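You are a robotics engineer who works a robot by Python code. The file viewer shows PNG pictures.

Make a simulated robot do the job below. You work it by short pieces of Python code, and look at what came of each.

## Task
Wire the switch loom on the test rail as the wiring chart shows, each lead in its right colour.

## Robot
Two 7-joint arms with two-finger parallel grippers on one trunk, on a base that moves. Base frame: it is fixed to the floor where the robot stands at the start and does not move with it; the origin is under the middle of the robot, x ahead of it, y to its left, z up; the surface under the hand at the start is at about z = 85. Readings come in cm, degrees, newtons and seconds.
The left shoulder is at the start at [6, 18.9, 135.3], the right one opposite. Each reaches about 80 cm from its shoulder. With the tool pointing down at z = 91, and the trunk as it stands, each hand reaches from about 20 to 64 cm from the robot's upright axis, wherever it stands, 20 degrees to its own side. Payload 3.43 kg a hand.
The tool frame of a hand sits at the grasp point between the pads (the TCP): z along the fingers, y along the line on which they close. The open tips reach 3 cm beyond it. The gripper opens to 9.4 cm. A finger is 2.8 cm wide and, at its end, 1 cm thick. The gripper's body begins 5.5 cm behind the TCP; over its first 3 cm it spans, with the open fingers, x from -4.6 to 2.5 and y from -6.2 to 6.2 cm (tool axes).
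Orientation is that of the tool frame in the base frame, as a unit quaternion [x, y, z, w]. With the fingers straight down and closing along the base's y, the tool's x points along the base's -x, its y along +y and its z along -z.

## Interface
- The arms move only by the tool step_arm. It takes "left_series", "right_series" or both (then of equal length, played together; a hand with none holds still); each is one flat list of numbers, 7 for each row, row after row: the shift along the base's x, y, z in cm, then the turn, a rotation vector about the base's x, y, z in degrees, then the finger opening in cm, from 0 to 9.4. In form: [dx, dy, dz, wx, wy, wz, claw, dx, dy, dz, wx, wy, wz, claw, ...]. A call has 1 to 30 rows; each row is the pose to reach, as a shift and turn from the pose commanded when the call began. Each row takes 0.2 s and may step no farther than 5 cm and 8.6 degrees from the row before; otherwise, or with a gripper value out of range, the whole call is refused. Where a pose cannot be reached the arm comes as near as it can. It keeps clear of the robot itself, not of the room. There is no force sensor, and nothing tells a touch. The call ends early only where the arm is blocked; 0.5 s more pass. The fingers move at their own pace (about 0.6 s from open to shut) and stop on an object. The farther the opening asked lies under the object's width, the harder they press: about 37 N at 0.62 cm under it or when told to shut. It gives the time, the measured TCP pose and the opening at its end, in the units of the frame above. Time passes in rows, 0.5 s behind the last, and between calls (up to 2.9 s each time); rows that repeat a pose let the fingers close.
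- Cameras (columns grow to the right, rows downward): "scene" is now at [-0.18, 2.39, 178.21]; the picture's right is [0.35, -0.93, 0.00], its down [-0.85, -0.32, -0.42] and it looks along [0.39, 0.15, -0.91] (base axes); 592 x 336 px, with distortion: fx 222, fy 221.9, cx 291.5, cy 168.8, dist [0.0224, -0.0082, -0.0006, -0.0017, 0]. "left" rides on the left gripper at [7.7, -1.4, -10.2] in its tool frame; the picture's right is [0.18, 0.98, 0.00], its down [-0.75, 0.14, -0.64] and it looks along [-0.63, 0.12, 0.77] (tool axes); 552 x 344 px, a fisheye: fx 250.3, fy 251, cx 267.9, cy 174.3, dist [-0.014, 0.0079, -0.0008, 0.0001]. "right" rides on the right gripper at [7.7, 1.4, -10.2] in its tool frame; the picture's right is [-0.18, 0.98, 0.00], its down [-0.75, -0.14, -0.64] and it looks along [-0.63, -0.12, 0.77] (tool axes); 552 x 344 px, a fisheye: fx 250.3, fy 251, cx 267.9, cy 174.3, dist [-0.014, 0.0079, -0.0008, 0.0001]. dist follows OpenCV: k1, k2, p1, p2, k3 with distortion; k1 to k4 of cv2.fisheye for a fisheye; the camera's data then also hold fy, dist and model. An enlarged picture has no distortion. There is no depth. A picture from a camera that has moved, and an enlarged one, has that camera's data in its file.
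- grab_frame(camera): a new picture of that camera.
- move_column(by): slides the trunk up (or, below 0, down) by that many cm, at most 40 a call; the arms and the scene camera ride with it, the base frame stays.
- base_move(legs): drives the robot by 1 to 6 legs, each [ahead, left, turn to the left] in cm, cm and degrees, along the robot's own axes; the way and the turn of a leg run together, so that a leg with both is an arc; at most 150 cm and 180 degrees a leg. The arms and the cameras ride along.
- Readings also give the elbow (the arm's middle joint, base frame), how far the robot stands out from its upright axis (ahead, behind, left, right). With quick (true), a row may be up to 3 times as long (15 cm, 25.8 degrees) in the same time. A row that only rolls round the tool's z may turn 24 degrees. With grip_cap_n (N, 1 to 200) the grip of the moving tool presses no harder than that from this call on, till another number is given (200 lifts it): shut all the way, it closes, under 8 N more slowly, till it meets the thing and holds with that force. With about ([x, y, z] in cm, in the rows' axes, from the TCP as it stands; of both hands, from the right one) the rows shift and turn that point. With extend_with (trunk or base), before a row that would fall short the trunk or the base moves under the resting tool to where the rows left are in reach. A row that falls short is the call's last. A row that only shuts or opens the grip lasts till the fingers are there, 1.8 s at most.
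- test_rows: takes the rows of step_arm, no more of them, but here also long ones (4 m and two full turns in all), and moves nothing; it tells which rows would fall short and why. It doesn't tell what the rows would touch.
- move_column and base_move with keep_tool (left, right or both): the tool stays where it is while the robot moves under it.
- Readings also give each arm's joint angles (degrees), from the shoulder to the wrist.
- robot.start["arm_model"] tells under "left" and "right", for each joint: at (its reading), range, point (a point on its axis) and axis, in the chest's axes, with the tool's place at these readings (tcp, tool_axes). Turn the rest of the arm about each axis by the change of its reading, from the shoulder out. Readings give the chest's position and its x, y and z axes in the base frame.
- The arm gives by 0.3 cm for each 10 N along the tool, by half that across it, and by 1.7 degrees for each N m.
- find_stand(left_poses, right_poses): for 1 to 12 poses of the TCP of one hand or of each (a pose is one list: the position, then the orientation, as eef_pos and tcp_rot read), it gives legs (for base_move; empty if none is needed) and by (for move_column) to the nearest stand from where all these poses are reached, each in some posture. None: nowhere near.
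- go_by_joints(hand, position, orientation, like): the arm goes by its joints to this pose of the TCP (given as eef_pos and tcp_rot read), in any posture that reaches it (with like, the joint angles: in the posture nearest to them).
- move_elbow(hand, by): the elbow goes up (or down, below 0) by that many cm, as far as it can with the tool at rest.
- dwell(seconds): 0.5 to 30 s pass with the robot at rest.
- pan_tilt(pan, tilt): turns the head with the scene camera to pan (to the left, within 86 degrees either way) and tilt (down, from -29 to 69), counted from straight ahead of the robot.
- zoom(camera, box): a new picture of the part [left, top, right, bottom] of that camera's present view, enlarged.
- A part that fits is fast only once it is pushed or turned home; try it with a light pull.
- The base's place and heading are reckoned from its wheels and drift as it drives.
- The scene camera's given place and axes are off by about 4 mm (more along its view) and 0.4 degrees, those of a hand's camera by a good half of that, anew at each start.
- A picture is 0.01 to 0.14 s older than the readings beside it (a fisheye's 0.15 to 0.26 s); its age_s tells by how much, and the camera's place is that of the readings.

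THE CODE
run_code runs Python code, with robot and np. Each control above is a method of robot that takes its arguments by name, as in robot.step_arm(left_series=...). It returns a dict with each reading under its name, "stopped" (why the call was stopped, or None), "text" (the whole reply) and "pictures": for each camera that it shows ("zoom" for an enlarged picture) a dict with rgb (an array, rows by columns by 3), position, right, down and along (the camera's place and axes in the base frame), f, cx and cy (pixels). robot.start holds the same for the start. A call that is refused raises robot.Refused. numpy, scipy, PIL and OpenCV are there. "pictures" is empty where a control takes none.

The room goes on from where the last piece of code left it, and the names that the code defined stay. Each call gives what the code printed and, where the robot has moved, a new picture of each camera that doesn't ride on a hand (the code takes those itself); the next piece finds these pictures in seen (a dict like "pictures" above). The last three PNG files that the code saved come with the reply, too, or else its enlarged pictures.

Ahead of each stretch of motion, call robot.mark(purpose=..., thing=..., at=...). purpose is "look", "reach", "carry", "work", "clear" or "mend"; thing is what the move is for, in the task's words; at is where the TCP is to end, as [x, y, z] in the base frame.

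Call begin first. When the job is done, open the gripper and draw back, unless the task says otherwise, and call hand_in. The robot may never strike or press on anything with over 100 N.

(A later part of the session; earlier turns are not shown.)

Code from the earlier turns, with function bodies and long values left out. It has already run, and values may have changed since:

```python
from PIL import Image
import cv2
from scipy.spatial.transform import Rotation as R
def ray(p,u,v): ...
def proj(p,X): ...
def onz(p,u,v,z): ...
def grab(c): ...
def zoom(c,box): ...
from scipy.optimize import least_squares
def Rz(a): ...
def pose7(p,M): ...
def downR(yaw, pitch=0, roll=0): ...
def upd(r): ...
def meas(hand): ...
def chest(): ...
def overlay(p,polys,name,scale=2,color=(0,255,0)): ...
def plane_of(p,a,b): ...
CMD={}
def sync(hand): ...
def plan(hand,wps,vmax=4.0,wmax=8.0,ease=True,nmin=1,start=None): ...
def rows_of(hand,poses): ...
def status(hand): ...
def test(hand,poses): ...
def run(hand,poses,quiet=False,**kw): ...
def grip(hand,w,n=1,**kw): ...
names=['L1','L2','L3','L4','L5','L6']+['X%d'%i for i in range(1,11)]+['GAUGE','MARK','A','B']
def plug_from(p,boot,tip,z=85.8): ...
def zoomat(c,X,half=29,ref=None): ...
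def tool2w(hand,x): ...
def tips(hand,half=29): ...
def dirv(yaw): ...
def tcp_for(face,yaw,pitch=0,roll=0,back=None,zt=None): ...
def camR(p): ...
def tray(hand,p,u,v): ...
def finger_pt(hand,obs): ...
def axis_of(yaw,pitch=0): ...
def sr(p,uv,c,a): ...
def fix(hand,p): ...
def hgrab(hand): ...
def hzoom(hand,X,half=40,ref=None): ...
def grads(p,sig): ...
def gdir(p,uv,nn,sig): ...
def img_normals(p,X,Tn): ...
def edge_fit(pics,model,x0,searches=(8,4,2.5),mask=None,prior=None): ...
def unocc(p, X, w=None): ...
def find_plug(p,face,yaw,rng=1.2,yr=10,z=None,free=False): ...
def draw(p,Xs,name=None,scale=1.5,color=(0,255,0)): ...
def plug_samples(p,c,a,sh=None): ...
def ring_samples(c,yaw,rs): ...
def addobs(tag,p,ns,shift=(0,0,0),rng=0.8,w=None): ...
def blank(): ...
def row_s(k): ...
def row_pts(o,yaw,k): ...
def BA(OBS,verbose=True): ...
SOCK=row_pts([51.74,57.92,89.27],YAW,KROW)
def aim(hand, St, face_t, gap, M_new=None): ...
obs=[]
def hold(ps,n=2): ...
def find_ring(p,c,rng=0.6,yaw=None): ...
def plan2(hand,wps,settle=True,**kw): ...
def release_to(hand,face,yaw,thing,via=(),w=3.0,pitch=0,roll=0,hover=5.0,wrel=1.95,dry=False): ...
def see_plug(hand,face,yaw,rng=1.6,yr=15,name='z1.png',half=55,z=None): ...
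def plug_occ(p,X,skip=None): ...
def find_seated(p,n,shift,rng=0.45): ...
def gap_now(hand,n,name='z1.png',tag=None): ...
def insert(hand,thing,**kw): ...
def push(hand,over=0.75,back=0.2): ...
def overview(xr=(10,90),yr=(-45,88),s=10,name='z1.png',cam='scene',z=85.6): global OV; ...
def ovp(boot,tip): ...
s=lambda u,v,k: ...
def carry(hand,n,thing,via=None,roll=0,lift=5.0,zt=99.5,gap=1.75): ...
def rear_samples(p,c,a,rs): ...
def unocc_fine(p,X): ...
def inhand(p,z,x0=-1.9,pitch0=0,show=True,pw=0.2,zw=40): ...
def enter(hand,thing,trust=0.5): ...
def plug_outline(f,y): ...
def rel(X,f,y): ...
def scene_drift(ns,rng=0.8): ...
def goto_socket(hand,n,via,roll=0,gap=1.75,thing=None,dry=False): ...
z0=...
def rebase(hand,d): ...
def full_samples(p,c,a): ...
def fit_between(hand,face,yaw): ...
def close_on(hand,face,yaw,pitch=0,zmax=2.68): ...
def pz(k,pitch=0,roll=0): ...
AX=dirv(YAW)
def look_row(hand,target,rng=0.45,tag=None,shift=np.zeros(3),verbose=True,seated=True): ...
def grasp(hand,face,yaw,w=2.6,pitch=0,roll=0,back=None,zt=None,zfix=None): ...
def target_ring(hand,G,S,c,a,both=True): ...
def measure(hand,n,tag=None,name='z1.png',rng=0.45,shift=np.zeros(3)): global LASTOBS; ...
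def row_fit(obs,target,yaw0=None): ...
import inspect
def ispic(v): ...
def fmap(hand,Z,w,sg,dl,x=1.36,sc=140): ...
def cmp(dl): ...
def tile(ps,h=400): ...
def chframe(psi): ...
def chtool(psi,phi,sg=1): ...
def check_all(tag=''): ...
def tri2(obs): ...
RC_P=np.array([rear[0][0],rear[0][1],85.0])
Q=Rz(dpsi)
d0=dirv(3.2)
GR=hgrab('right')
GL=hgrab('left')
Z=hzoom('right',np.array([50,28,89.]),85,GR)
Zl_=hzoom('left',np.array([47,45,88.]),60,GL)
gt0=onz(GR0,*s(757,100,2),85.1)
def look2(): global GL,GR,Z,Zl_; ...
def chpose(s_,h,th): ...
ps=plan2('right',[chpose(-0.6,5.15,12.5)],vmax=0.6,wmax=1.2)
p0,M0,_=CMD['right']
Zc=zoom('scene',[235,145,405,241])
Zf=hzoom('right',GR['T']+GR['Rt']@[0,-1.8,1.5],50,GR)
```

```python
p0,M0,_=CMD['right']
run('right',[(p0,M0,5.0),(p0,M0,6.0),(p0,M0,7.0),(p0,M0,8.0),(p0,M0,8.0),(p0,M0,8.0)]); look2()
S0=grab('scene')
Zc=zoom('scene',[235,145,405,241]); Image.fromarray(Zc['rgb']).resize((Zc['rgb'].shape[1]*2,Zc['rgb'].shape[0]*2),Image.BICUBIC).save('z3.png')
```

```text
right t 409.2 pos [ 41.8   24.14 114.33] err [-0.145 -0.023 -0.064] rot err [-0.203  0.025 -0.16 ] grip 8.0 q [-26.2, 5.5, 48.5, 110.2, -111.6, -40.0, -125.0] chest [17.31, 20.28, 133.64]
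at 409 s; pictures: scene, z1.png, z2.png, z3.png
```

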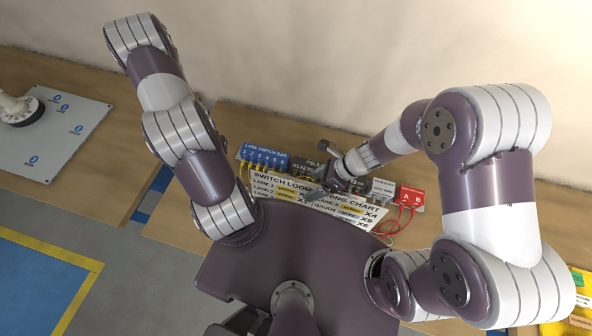

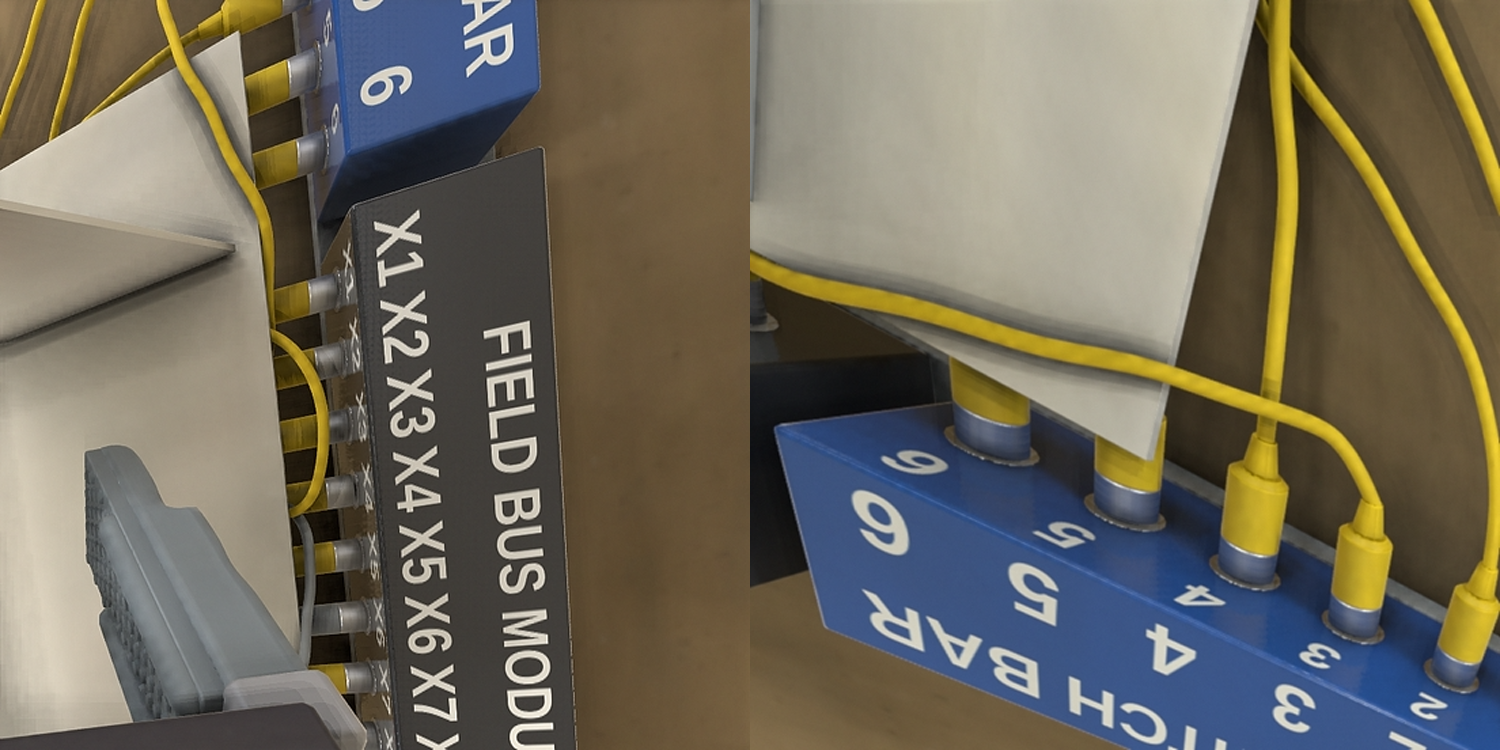

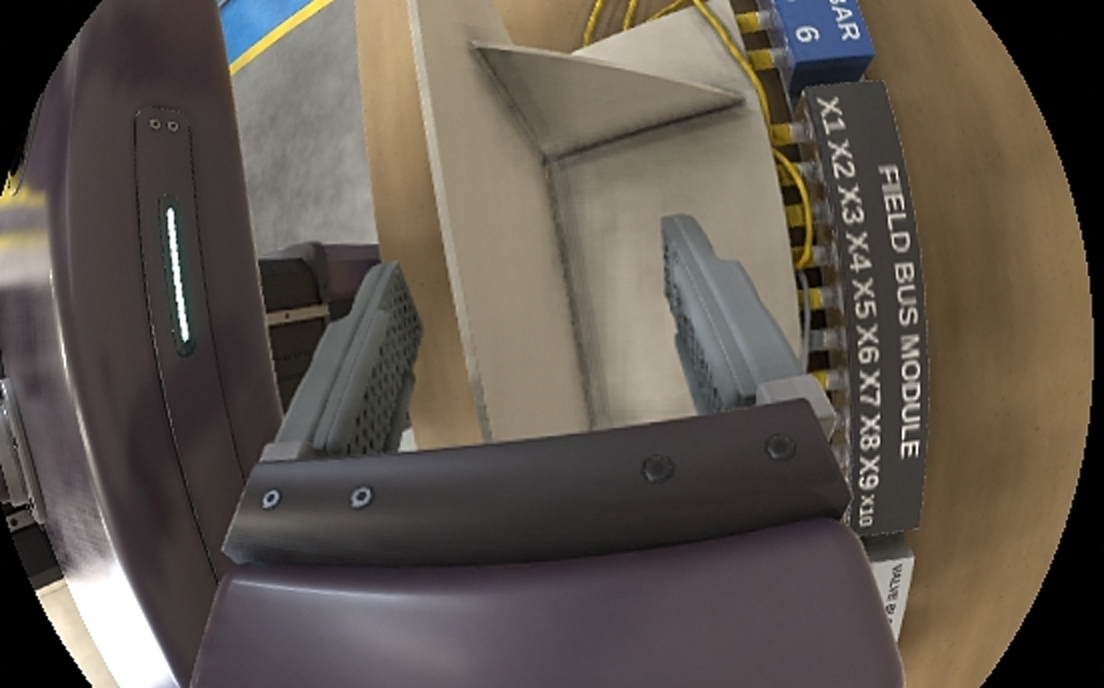

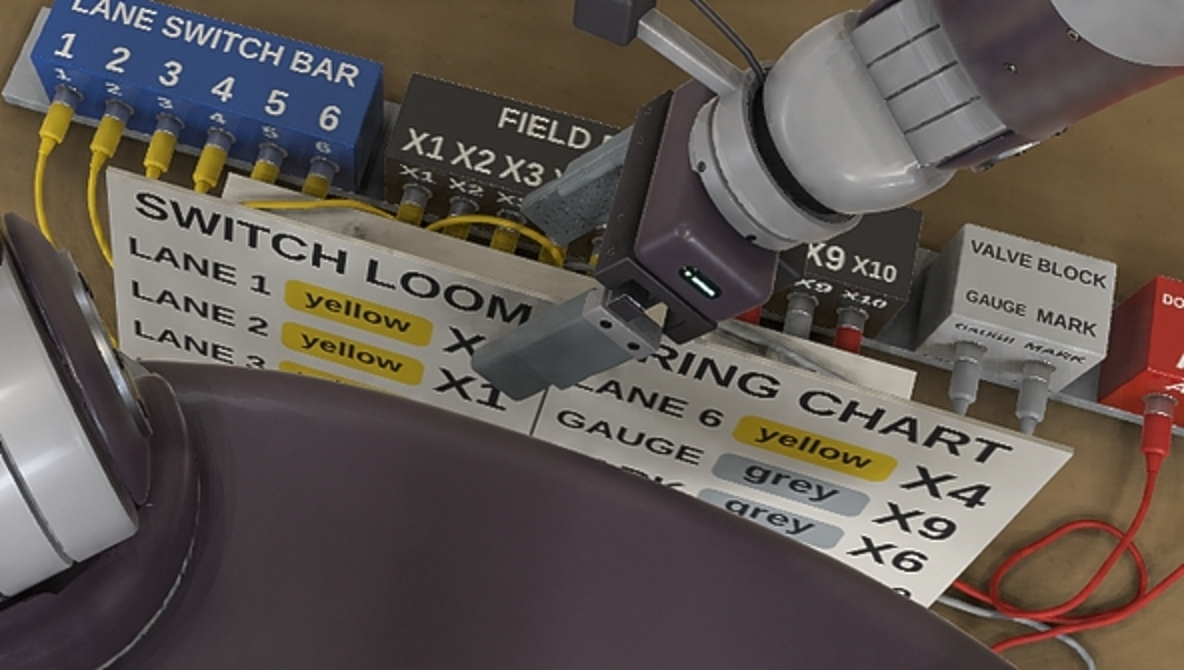

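```python
TL0=np.array([46.25,45.25,111.35]); TR0=np.array([48.65,3.45,111.35]); RLc=np.array([50.17,45.43,85.1]); RRc=np.array([52.58,3.55,85.1])
GT0=np.array([50.17,45.43,85.0])+Q@(gt0-RC_P)
# scene-camera offset from the visible sockets
offs=[]
for n in ('L1','L2','L3','GAUGE','MARK','A'):
    Zk=zoomat('scene',SOCK[n]-1.3*AX,20,S0); r=find_seated(Zk,n,np.zeros(3),0.8)
    if r is not None: offs.append(onz(Zk,*proj(Zk,r[0]),89.27)-SOCK[n]); print(n,offs[-1].round(2),r[1:])
off=np.median(offs,0); print('scene offset',off)
def fitpose(obs):
    cen=np.array([41.8,24.0,84.85])
    def T(x,X): return R.from_rotvec(x[3:]).apply(X-cen)+cen+x[:3]
    def res(x):
        out=[]
        for p,uv,X,o_ in obs:
            o,d=ray(p,*uv); v=T(x,X)+o_-o; out+=list(v-(v@d)*d)
        return out
    r=least_squares(res,np.zeros(6)); x=r.x
    print('rot deg',np.degrees(x[3:]).round(1),'res',np.abs(r.fun).max().round(2))
    F0=np.array([32.27,23.54,84.85])
    for nm,(a,b) in dict(front=(0,0),base=(9.55,0),com=(8.2,8),bbox=(9.55,13.2),panel=(7.6,13.2),rear=(19.1,0),top=(15.2,26.5)).items():
        X=F0+a*d0+[0,0,b]; D=T(x,X)-X; print('  ',nm,D.round(2),np.linalg.norm(D).round(2))
    return x
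z0=np.zeros(3)
obs=[(Zc,s(108,168,2),TL0,off),(Zc,s(1073,449,2),TR0,off),(Zc,s(229,173,2),RLc,off),(Zc,s(914,371,2),RRc,off),
     (Zl_,s(1155-750,459,750/552),RLc,z0),(Z,s(240,32,750/552),RLc,z0),(Z,s(234,248,750/552),GT0,z0)]
xp=fitpose(obs)
```

```text
Traceback (most recent call last):
  File "code181", line 6, in <module>
    Zk=zoomat('scene',SOCK[n]-1.3*AX,20,S0); r=find_seated(Zk,n,np.zeros(3),0.8)
                                               ~~~~~~~~~~~^^^^^^^^^^^^^^^^^^^^^^
  File "code43", line 48, in find_seated
    X,Tn,m0=smp(p,c); ok=unocc(p,X)&plug_occ(p,X,n)&m0
            ~~~^^^^^
  File "code43", line 45, in smp
    X,Tn=plug_samples(p,c,AX,{kk:v*k for kk,v in SH.items()}); s=(X-c)@AX; m=s<-0.12
                                                 ^^^^^^^^
AttributeError: 'float' object has no attribute 'items'
at 409 s; pictures: 1529_zoom.png
```

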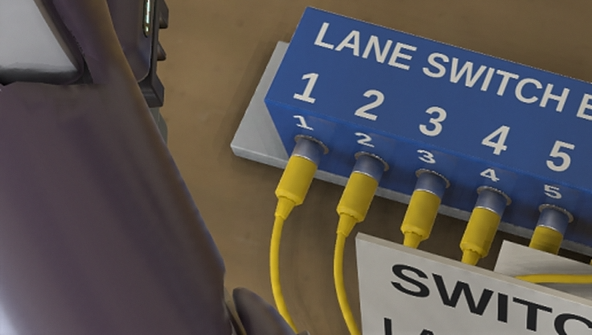

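```python
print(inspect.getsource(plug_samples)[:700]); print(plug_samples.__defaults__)
dd=[d for d in (plug_samples.__defaults__ or ()) if isinstance(d,dict)]
if dd: SH=dd[0]
offs=[]
for n,uv in {'L1':(43,155),'L2':(97,170),'GAUGE':(961,413),'MARK':(1028,432),'A':(1153,473)}.items():
    offs.append(onz(Zc,*s(*uv,2),89.27)-(SOCK[n]-4.5*AX)); print(n,offs[-1].round(2))
if dd:
  offs=[]
  for n in ('L1','L2','L3','GAUGE','MARK','A'):
    Zk=zoomat('scene',SOCK[n]-1.3*AX,20,S0); r=find_seated(Zk,n,np.zeros(3),0.8)
    if r is not None: offs.append(onz(Zk,*proj(Zk,r[0]),89.27)-SOCK[n]); print(n,offs[-1].round(2),r[1:])
off=np.median(offs,0); print('scene offset',off)
def fitpose(obs):
    cen=np.array([41.8,24.0,84.85])
    def T(x,X): return R.from_rotvec(x[3:]).apply(X-cen)+cen+x[:3]
    def res(x):
        out=[]
        for p,uv,X,o_ in obs:
            o,d=ray(p,*uv); v=T(x,X)+o_-o; out+=list(v-(v@d)*d)
        return out
    r=least_squares(res,np.zeros(6)); x=r.x
    print('rot deg',np.degrees(x[3:]).round(1),'res',np.abs(r.fun).max().round(2))
    F0=np.array([32.27,23.54,84.85])
    for nm,(a,b) in dict(front=(0,0),base=(9.55,0),com=(8.2,8),bbox=(9.55,13.2),panel=(7.6,13.2),rear=(19.1,0),top=(15.2,26.5)).items():
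        X=F0+a*d0+[0,0,b]; D=T(x,X)-X; print('  ',nm,D.round(2),np.linalg.norm(D).round(2))
    return x
z0=np.zeros(3)
obs=[(Zc,s(108,168,2),TL0,off),(Zc,s(1073,449,2),TR0,off),(Zc,s(229,173,2),RLc,off),(Zc,s(914,371,2),RRc,off),
     (Zl_,s(1155-750,459,750/552),RLc,z0),(Z,s(240,32,750/552),RLc,z0),(Z,s(234,248,750/552),GT0,z0)]
xp=fitpose(obs)
Image.fromarray(Zc['rgb']).save('z1.png')
```

```text
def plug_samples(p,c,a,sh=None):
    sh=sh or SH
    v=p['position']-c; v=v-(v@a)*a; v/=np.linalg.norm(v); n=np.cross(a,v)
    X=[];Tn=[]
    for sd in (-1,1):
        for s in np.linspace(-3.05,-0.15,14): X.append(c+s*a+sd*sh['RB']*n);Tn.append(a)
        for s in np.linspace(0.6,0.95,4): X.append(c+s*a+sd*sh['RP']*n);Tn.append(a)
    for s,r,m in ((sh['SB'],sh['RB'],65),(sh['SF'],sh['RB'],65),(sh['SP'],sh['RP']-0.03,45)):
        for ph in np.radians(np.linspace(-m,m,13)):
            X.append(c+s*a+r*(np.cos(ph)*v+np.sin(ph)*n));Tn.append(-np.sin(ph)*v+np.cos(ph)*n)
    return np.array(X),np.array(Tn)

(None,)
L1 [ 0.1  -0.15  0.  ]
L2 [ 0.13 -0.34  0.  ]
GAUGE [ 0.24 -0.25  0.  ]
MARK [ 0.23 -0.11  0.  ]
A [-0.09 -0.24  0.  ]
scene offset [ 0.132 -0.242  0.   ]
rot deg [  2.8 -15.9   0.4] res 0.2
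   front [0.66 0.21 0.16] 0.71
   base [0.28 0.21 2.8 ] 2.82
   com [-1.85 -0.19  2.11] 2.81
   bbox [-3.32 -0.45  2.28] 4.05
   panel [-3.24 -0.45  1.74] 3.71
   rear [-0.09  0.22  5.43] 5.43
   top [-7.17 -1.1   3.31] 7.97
at 409 s; pictures: z1.png
```

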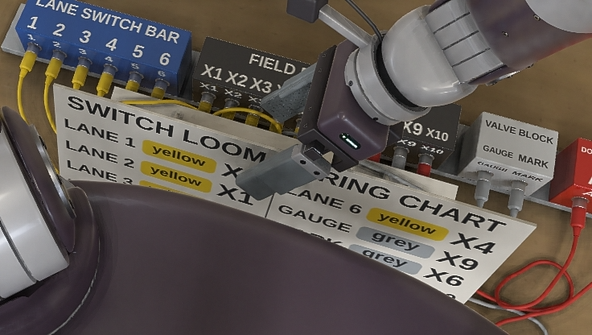

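```python
p0,M0,_=CMD['right']; endp=np.array([49.0,6.0,126.0])
ps=plan2('right',[(p0-5.5*M0[:,2],M0,8.0),(endp,Rz(-12)@M0,8.0)],vmax=3.8)
if 'every row' in test('right',ps):
    robot.mark(purpose='clear',thing='wiring chart stand',at=[float(v) for v in endp])
    run('right',ps)
    check_all('2')
    S0=grab('scene'); GR=hgrab('right')
    Zc2=zoom('scene',[235,140,430,250]); Image.fromarray(Zc2['rgb']).resize((Zc2['rgb'].shape[1]*2,Zc2['rgb'].shape[0]*2),Image.BICUBIC).save('z1.png')
    Image.fromarray(cv2.resize(GR['rgb'],(1104,688),interpolation=cv2.INTER_CUBIC)).save('z2.png')
```

```text
every row is in reach
right t 411.3 pos [ 49.04   6.02 126.1 ] err [0.04 0.02 0.1 ] rot err [ 0.075 -0.003  0.219] grip 8.0 q [13.6, -0.6, 29.7, 112.9, -144.3, -63.5, -113.4] chest [17.32, 20.23, 133.64]
at 411 s; pictures: scene, chk2.png, z1.png, z2.png
```

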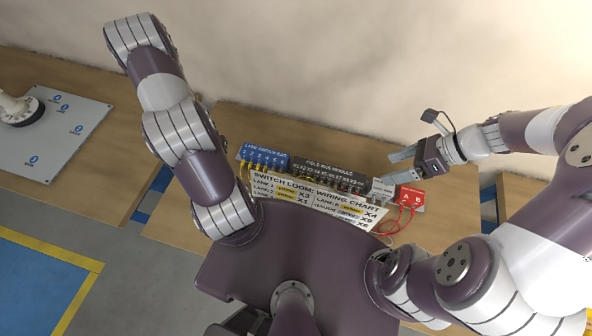

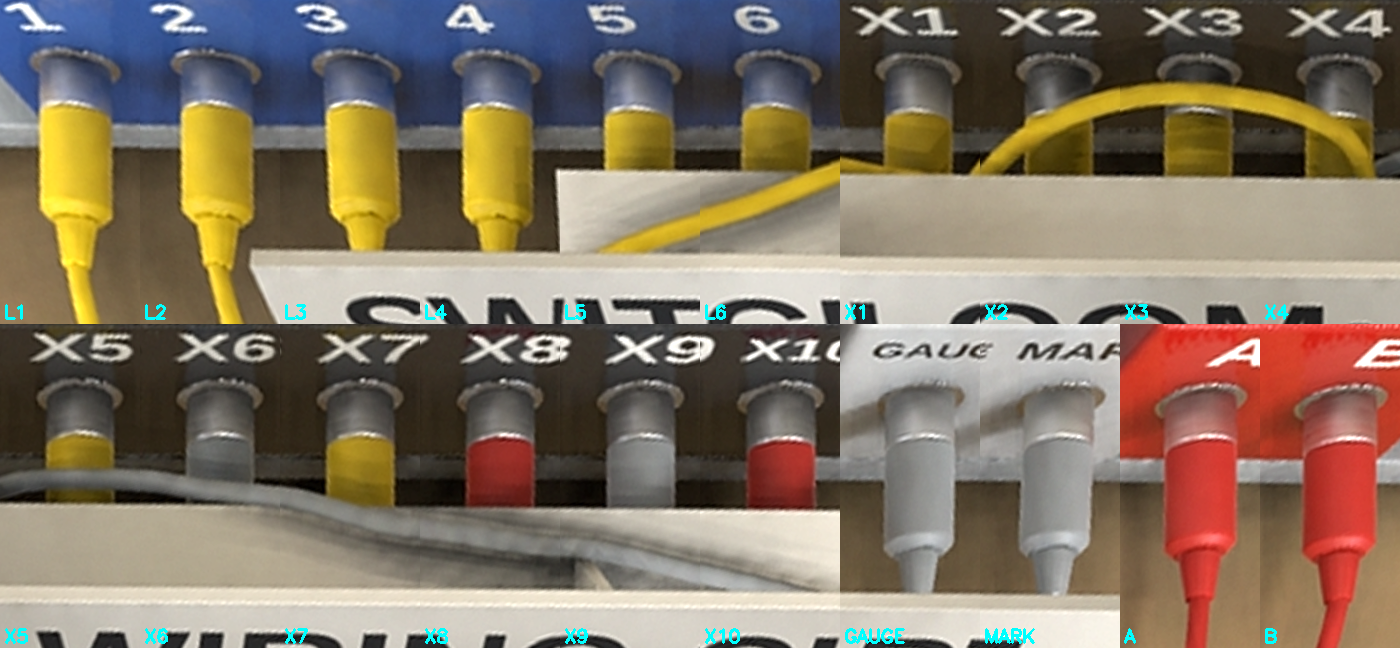

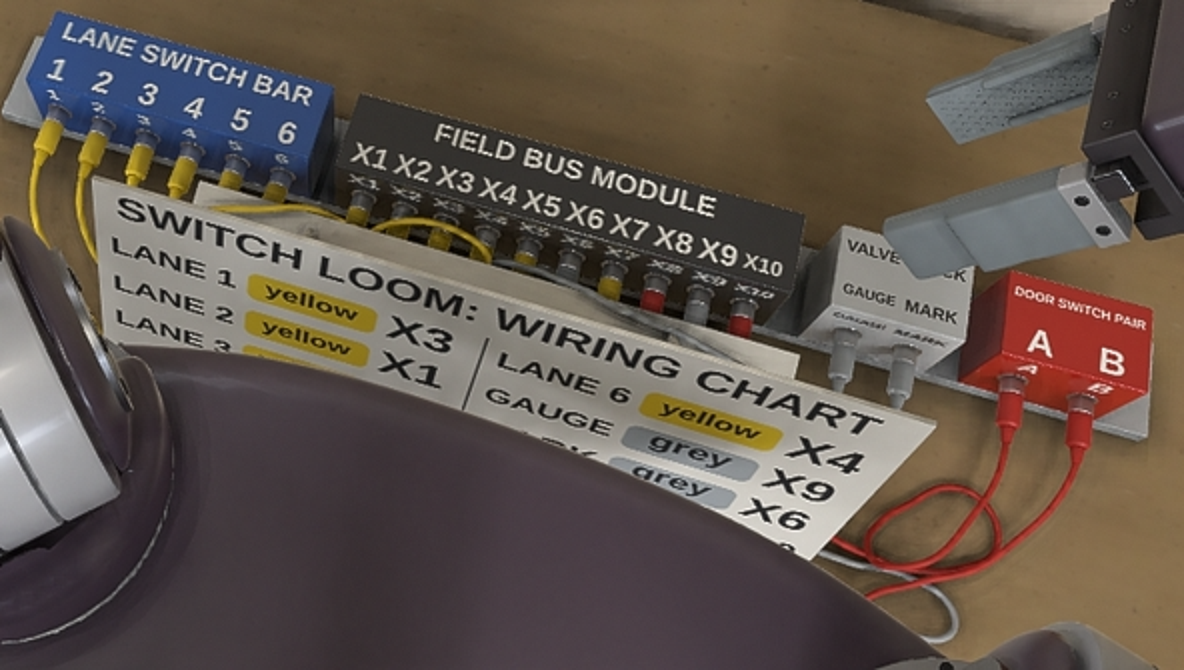

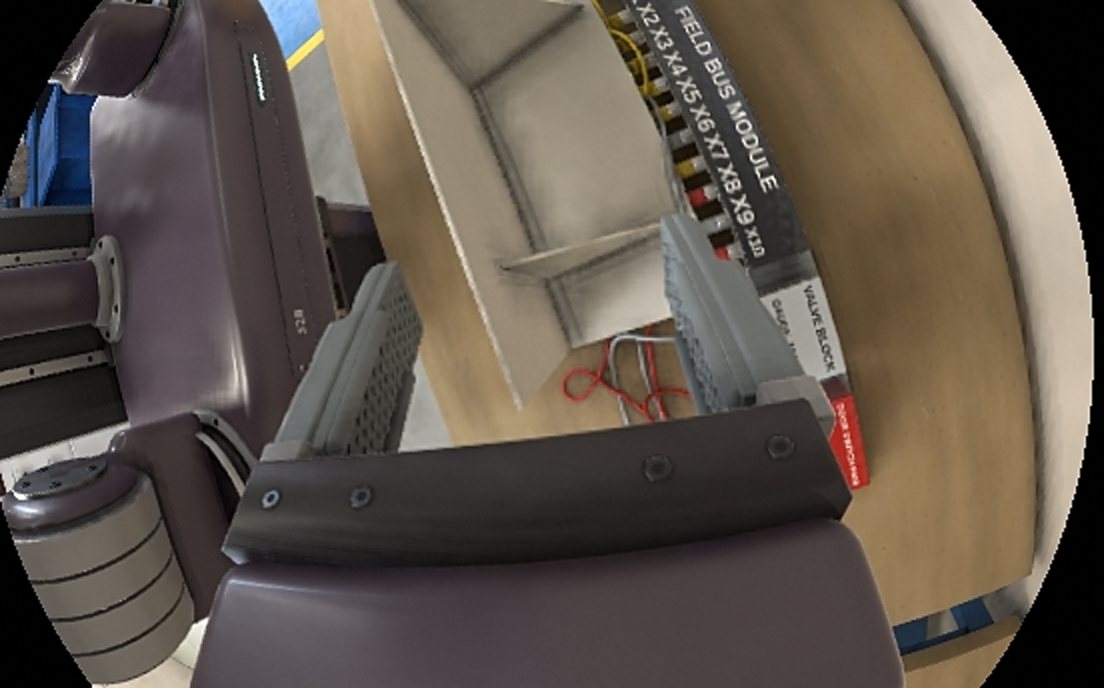

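```python
A_=np.array(Image.open('chk1.png')).astype(float); B_=np.array(Image.open('chk2.png')).astype(float)
H,W=A_.shape[0]//2,A_.shape[1]//10
def cell(I,i): return I[(i//10)*H:(i//10+1)*H,(i%10)*W:(i%10+1)*W]
rows=[]
for i,n in enumerate(names):
    out=[]
    for I in (A_,B_):
        c=cell(I,i)[:,66:88].mean(1); sat=c.max(1)-c.min(1); br=c.min(1)
        k=90+np.argmax(br[90:130]); w=br[k-2:k+3]-br[k-2:k+3].min(); kc=(np.arange(k-2,k+3)*w).sum()/w.sum()
        k2=42+np.argmax(br[42:70]); w=br[k2-2:k2+3]-br[k2-2:k2+3].min(); kr=(np.arange(k2-2,k2+3)*w).sum()/w.sum()
        out.append((kc,kr))
    print(n,'collar %.1f -> %.1f  ring %.1f -> %.1f   change %.2f cm'%(out[0][0],out[1][0],out[0][1],out[1][1],((out[1][0]-out[0][0]))/45))
sel=[names.index(n) for n in ('L4','L5','L6','X1','X8','X10')]
im=np.vstack([np.hstack([cell(I,i)[30:160] for i in sel]) for I in (A_,B_)]).astype(np.uint8)
Image.fromarray(im).resize((im.shape[1]*2,im.shape[0]*2),Image.BICUBIC).save('z1.png')
GL=hgrab('left'); Zq=hzoom('left',SOCK['L5']-0.8*AX,30,GL); Zq2=hzoom('left',SOCK['X1']-0.8*AX,29,GL)
Zq3=hzoom('right',SOCK['X8']-0.8*AX,40,GR)
Image.fromarray(np.hstack([Zq['rgb'],Zq2['rgb'],Zq3['rgb']])).save('z2.png')
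```

```text
L1 collar 103.5 -> 102.3  ring 52.7 -> 52.6   change -0.03 cm
L2 collar 102.3 -> 101.9  ring 52.5 -> 53.4   change -0.01 cm
L3 collar 101.7 -> 101.6  ring 52.0 -> 52.6   change -0.00 cm
L4 collar 103.5 -> 103.7  ring 53.1 -> 52.5   change 0.01 cm
L5 collar 105.0 -> 106.8  ring 53.8 -> 53.6   change 0.04 cm
L6 collar 104.7 -> 103.8  ring 53.6 -> 53.0   change -0.02 cm
X1 collar 105.8 -> 109.0  ring 55.3 -> 56.1   change 0.07 cm
X2 collar 107.5 -> 100.1  ring 55.9 -> 56.3   change -0.16 cm
X3 collar 107.3 -> 108.7  ring 56.5 -> 56.8   change 0.03 cm
X4 collar 107.6 -> 112.8  ring 56.8 -> 56.6   change 0.12 cm
X5 collar 108.2 -> 107.6  ring 57.0 -> 57.5   change -0.01 cm
X6 collar 107.5 -> 109.5  ring 57.5 -> 57.7   change 0.05 cm
X7 collar 109.6 -> 109.0  ring 57.9 -> 57.5   change -0.01 cm
X8 collar 109.7 -> 110.3  ring 58.4 -> 57.7   change 0.01 cm
X9 collar 110.6 -> 111.2  ring 58.8 -> 59.0   change 0.01 cm
X10 collar 111.5 -> 113.6  ring 59.5 -> 59.0   change 0.05 cm
GAUGE collar 110.9 -> 111.0  ring 41.2 -> 41.1   change 0.00 cm
MARK collar 112.2 -> 110.2  ring 40.8 -> 40.9   change -0.04 cm
A collar 113.0 -> 112.1  ring 63.5 -> 62.8   change -0.02 cm
B collar 115.3 -> 114.5  ring 64.3 -> 64.0   change -0.02 cm
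at 411 s; pictures: z1.png, z2.png
```

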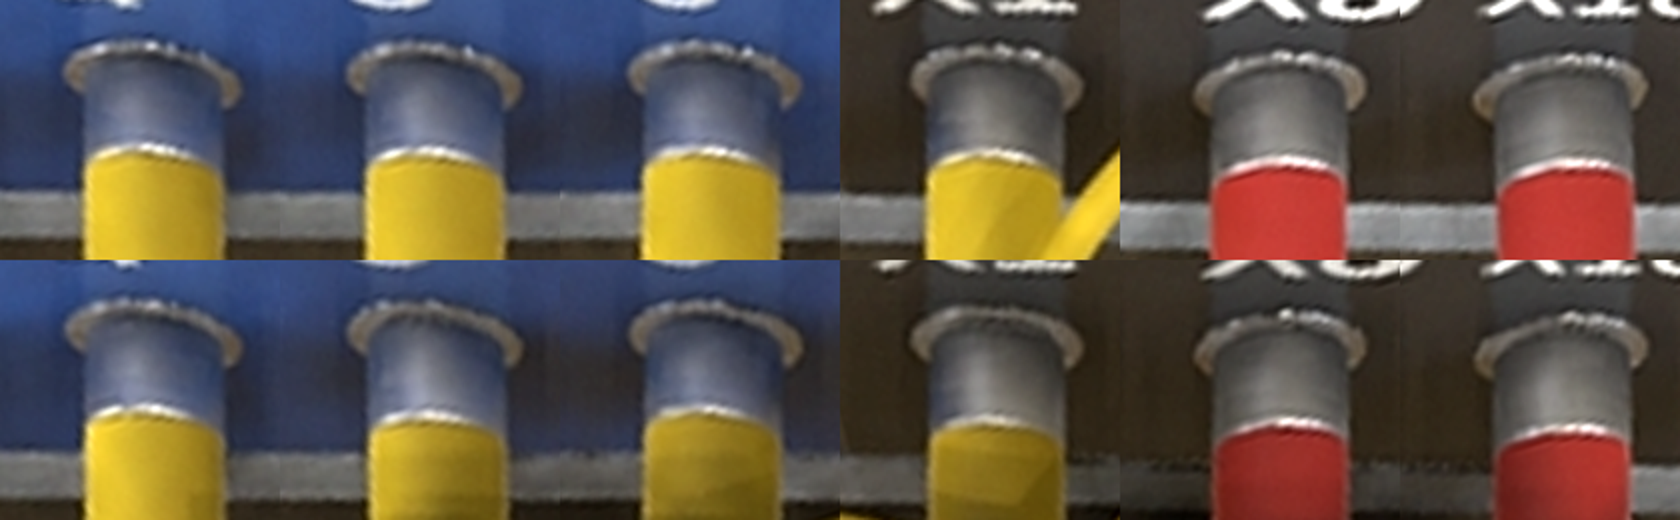

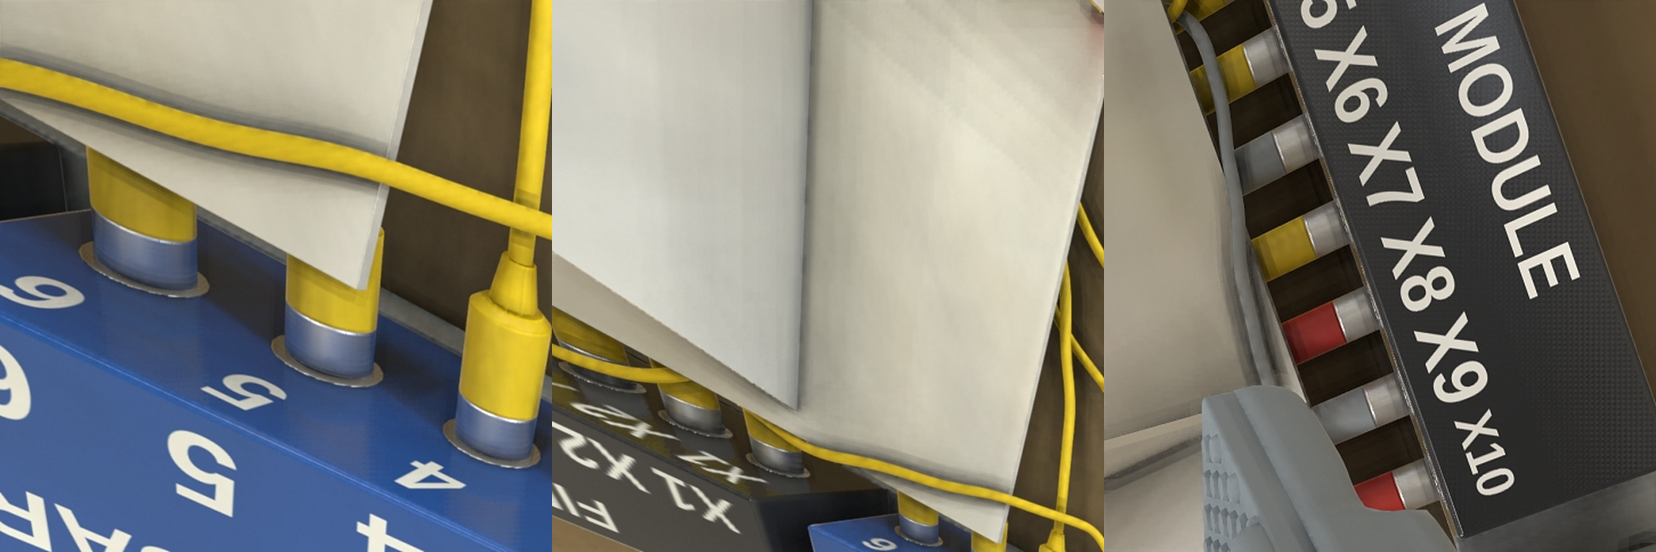

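```python
import os,glob
print(sorted(glob.glob('*.png'))[-12:], len(glob.glob('*.png')))
def crops(hand,ns,G=None,sc=110,zc=0.75):
    G=G or hgrab(hand); ims=[]
    side=np.array([-AX[1],AX[0],0])
    for n in ns:
        Zk=hzoom(hand,SOCK[n]-0.6*AX,29,G)
        a=np.arange(1.0,-2.2,-1/sc); b=np.arange(1.2,-1.2,-1/sc); A2,B2=np.meshgrid(a,b,indexing='ij')
        X=SOCK[n]+A2.reshape(-1,1)*AX+B2.reshape(-1,1)*side
        uv=proj(Zk,X).astype(np.float32).reshape(*A2.shape,2); im=cv2.remap(Zk['rgb'],uv[...,0],uv[...,1],cv2.INTER_CUBIC)
        im=np.clip(im.astype(float)*1.5,0,255).astype(np.uint8).copy()
        cv2.putText(im,n,(4,im.shape[0]-8),cv2.FONT_HERSHEY_SIMPLEX,0.7,(0,255,255),2); ims.append(im)
    return ims
print(GR['position'])
ims=crops('right',['X1','X2','X3','X4','X5','X6','X7','X8','X9','X10'])
Image.fromarray(np.vstack([np.hstack(ims[:5]),np.hstack(ims[5:])])).save('z1.png')
ims=crops('left',['L2','L3','L4','L5','L6'])
Image.fromarray(np.hstack(ims)).save('z2.png')
```

```text
['b.png', 'chk1.png', 'chk2.png', 'left.png', 'right.png', 'td_l.png', 'td_r.png', 'td_s.png', 'z1.png', 'z2.png', 'z3.png'] 11
[ 54.611   6.317 137.849]
at 411 s; pictures: z1.png, z2.png
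```

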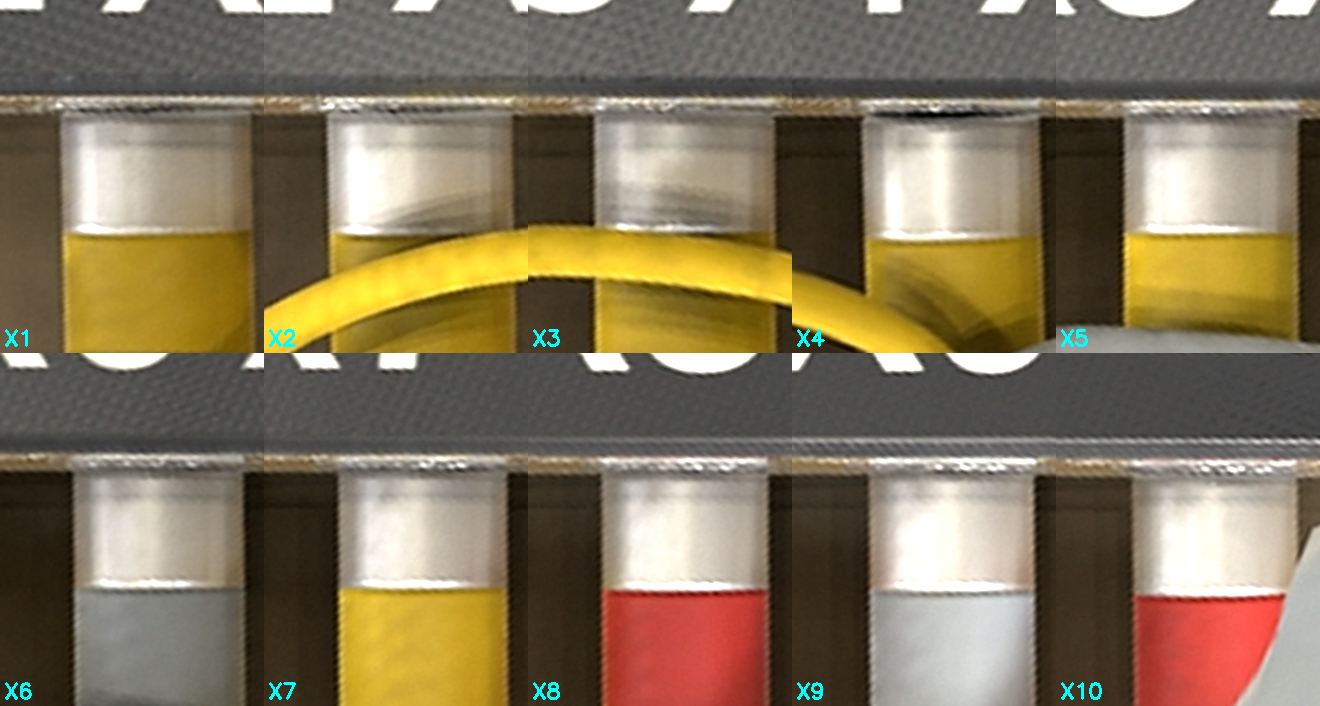

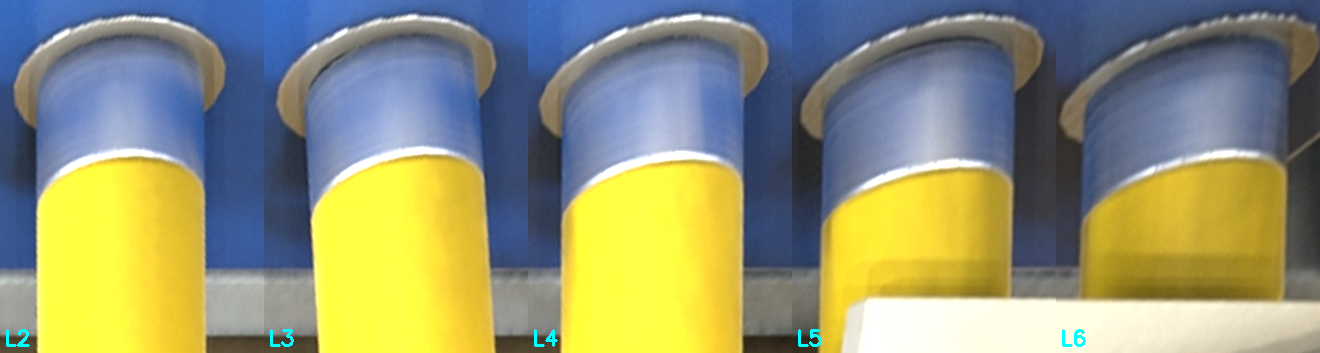

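```python
upd(robot.dwell(seconds=4))
Zc3=zoom('scene',[235,145,405,241]); S0=grab('scene')
for nm,uv in {'top left':(108,168),'rear left':(229,173),'top right':(1073,449)}.items():
    X=onz(Zc,*s(*uv,2),113 if 'top' in nm else 91); a=proj(Zc,X); b=proj(Zc3,X)
    pa=cv2.getRectSubPix(cv2.cvtColor(Zc['rgb'],cv2.COLOR_RGB2GRAY),(25,25),tuple(map(float,a)))
    pb=cv2.getRectSubPix(cv2.cvtColor(Zc3['rgb'],cv2.COLOR_RGB2GRAY),(41,41),tuple(map(float,b)))
    m=cv2.matchTemplate(pb,pa,cv2.TM_CCOEFF_NORMED); k=np.unravel_index(m.argmax(),m.shape); print(nm,'shift px',k[1]-8,k[0]-8,round(float(m.max()),2))
ims=crops('right',['X1','X2','X3','X4','X5','X6','X7','X8','X9','X10'])+crops('left',['L2','L3','L4','L5','L6'])
Image.fromarray(np.vstack([np.hstack(ims[:5]),np.hstack(ims[5:10]),np.hstack(ims[10:])])).save('z1.png')
```

```text
top left shift px 0 0 0.98
rear left shift px 0 0 0.99
top right shift px 0 0 1.0
at 415 s; pictures: scene, z1.png
```

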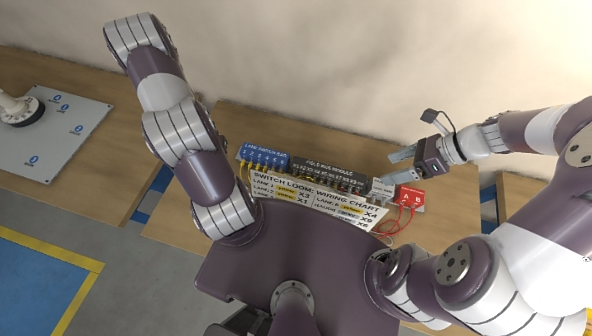

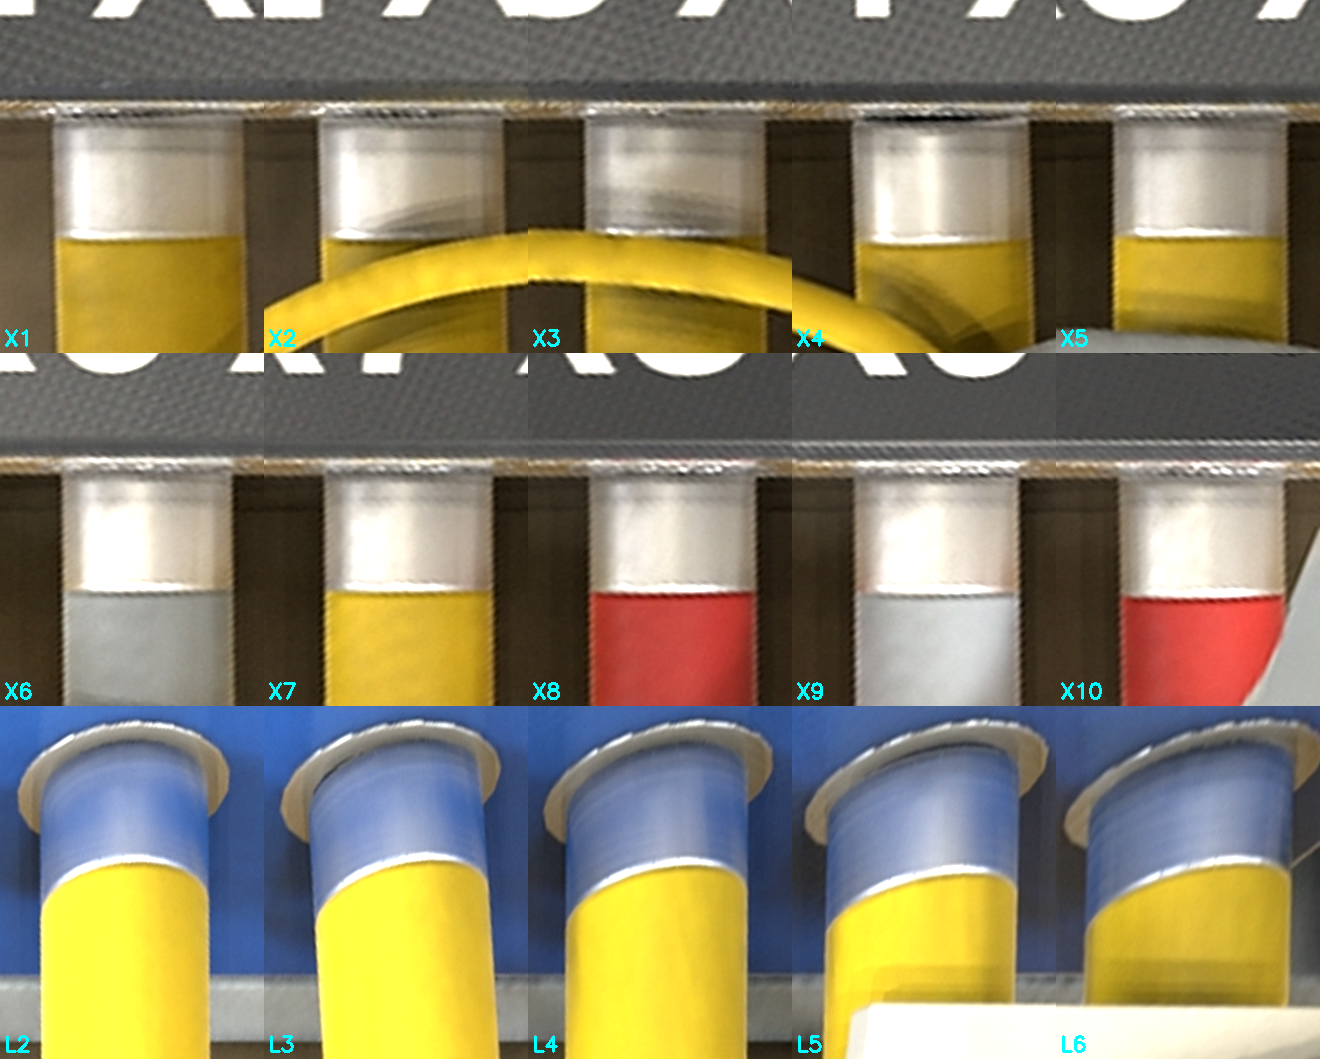

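Request:
hand_in()

```text
Handed in.
```

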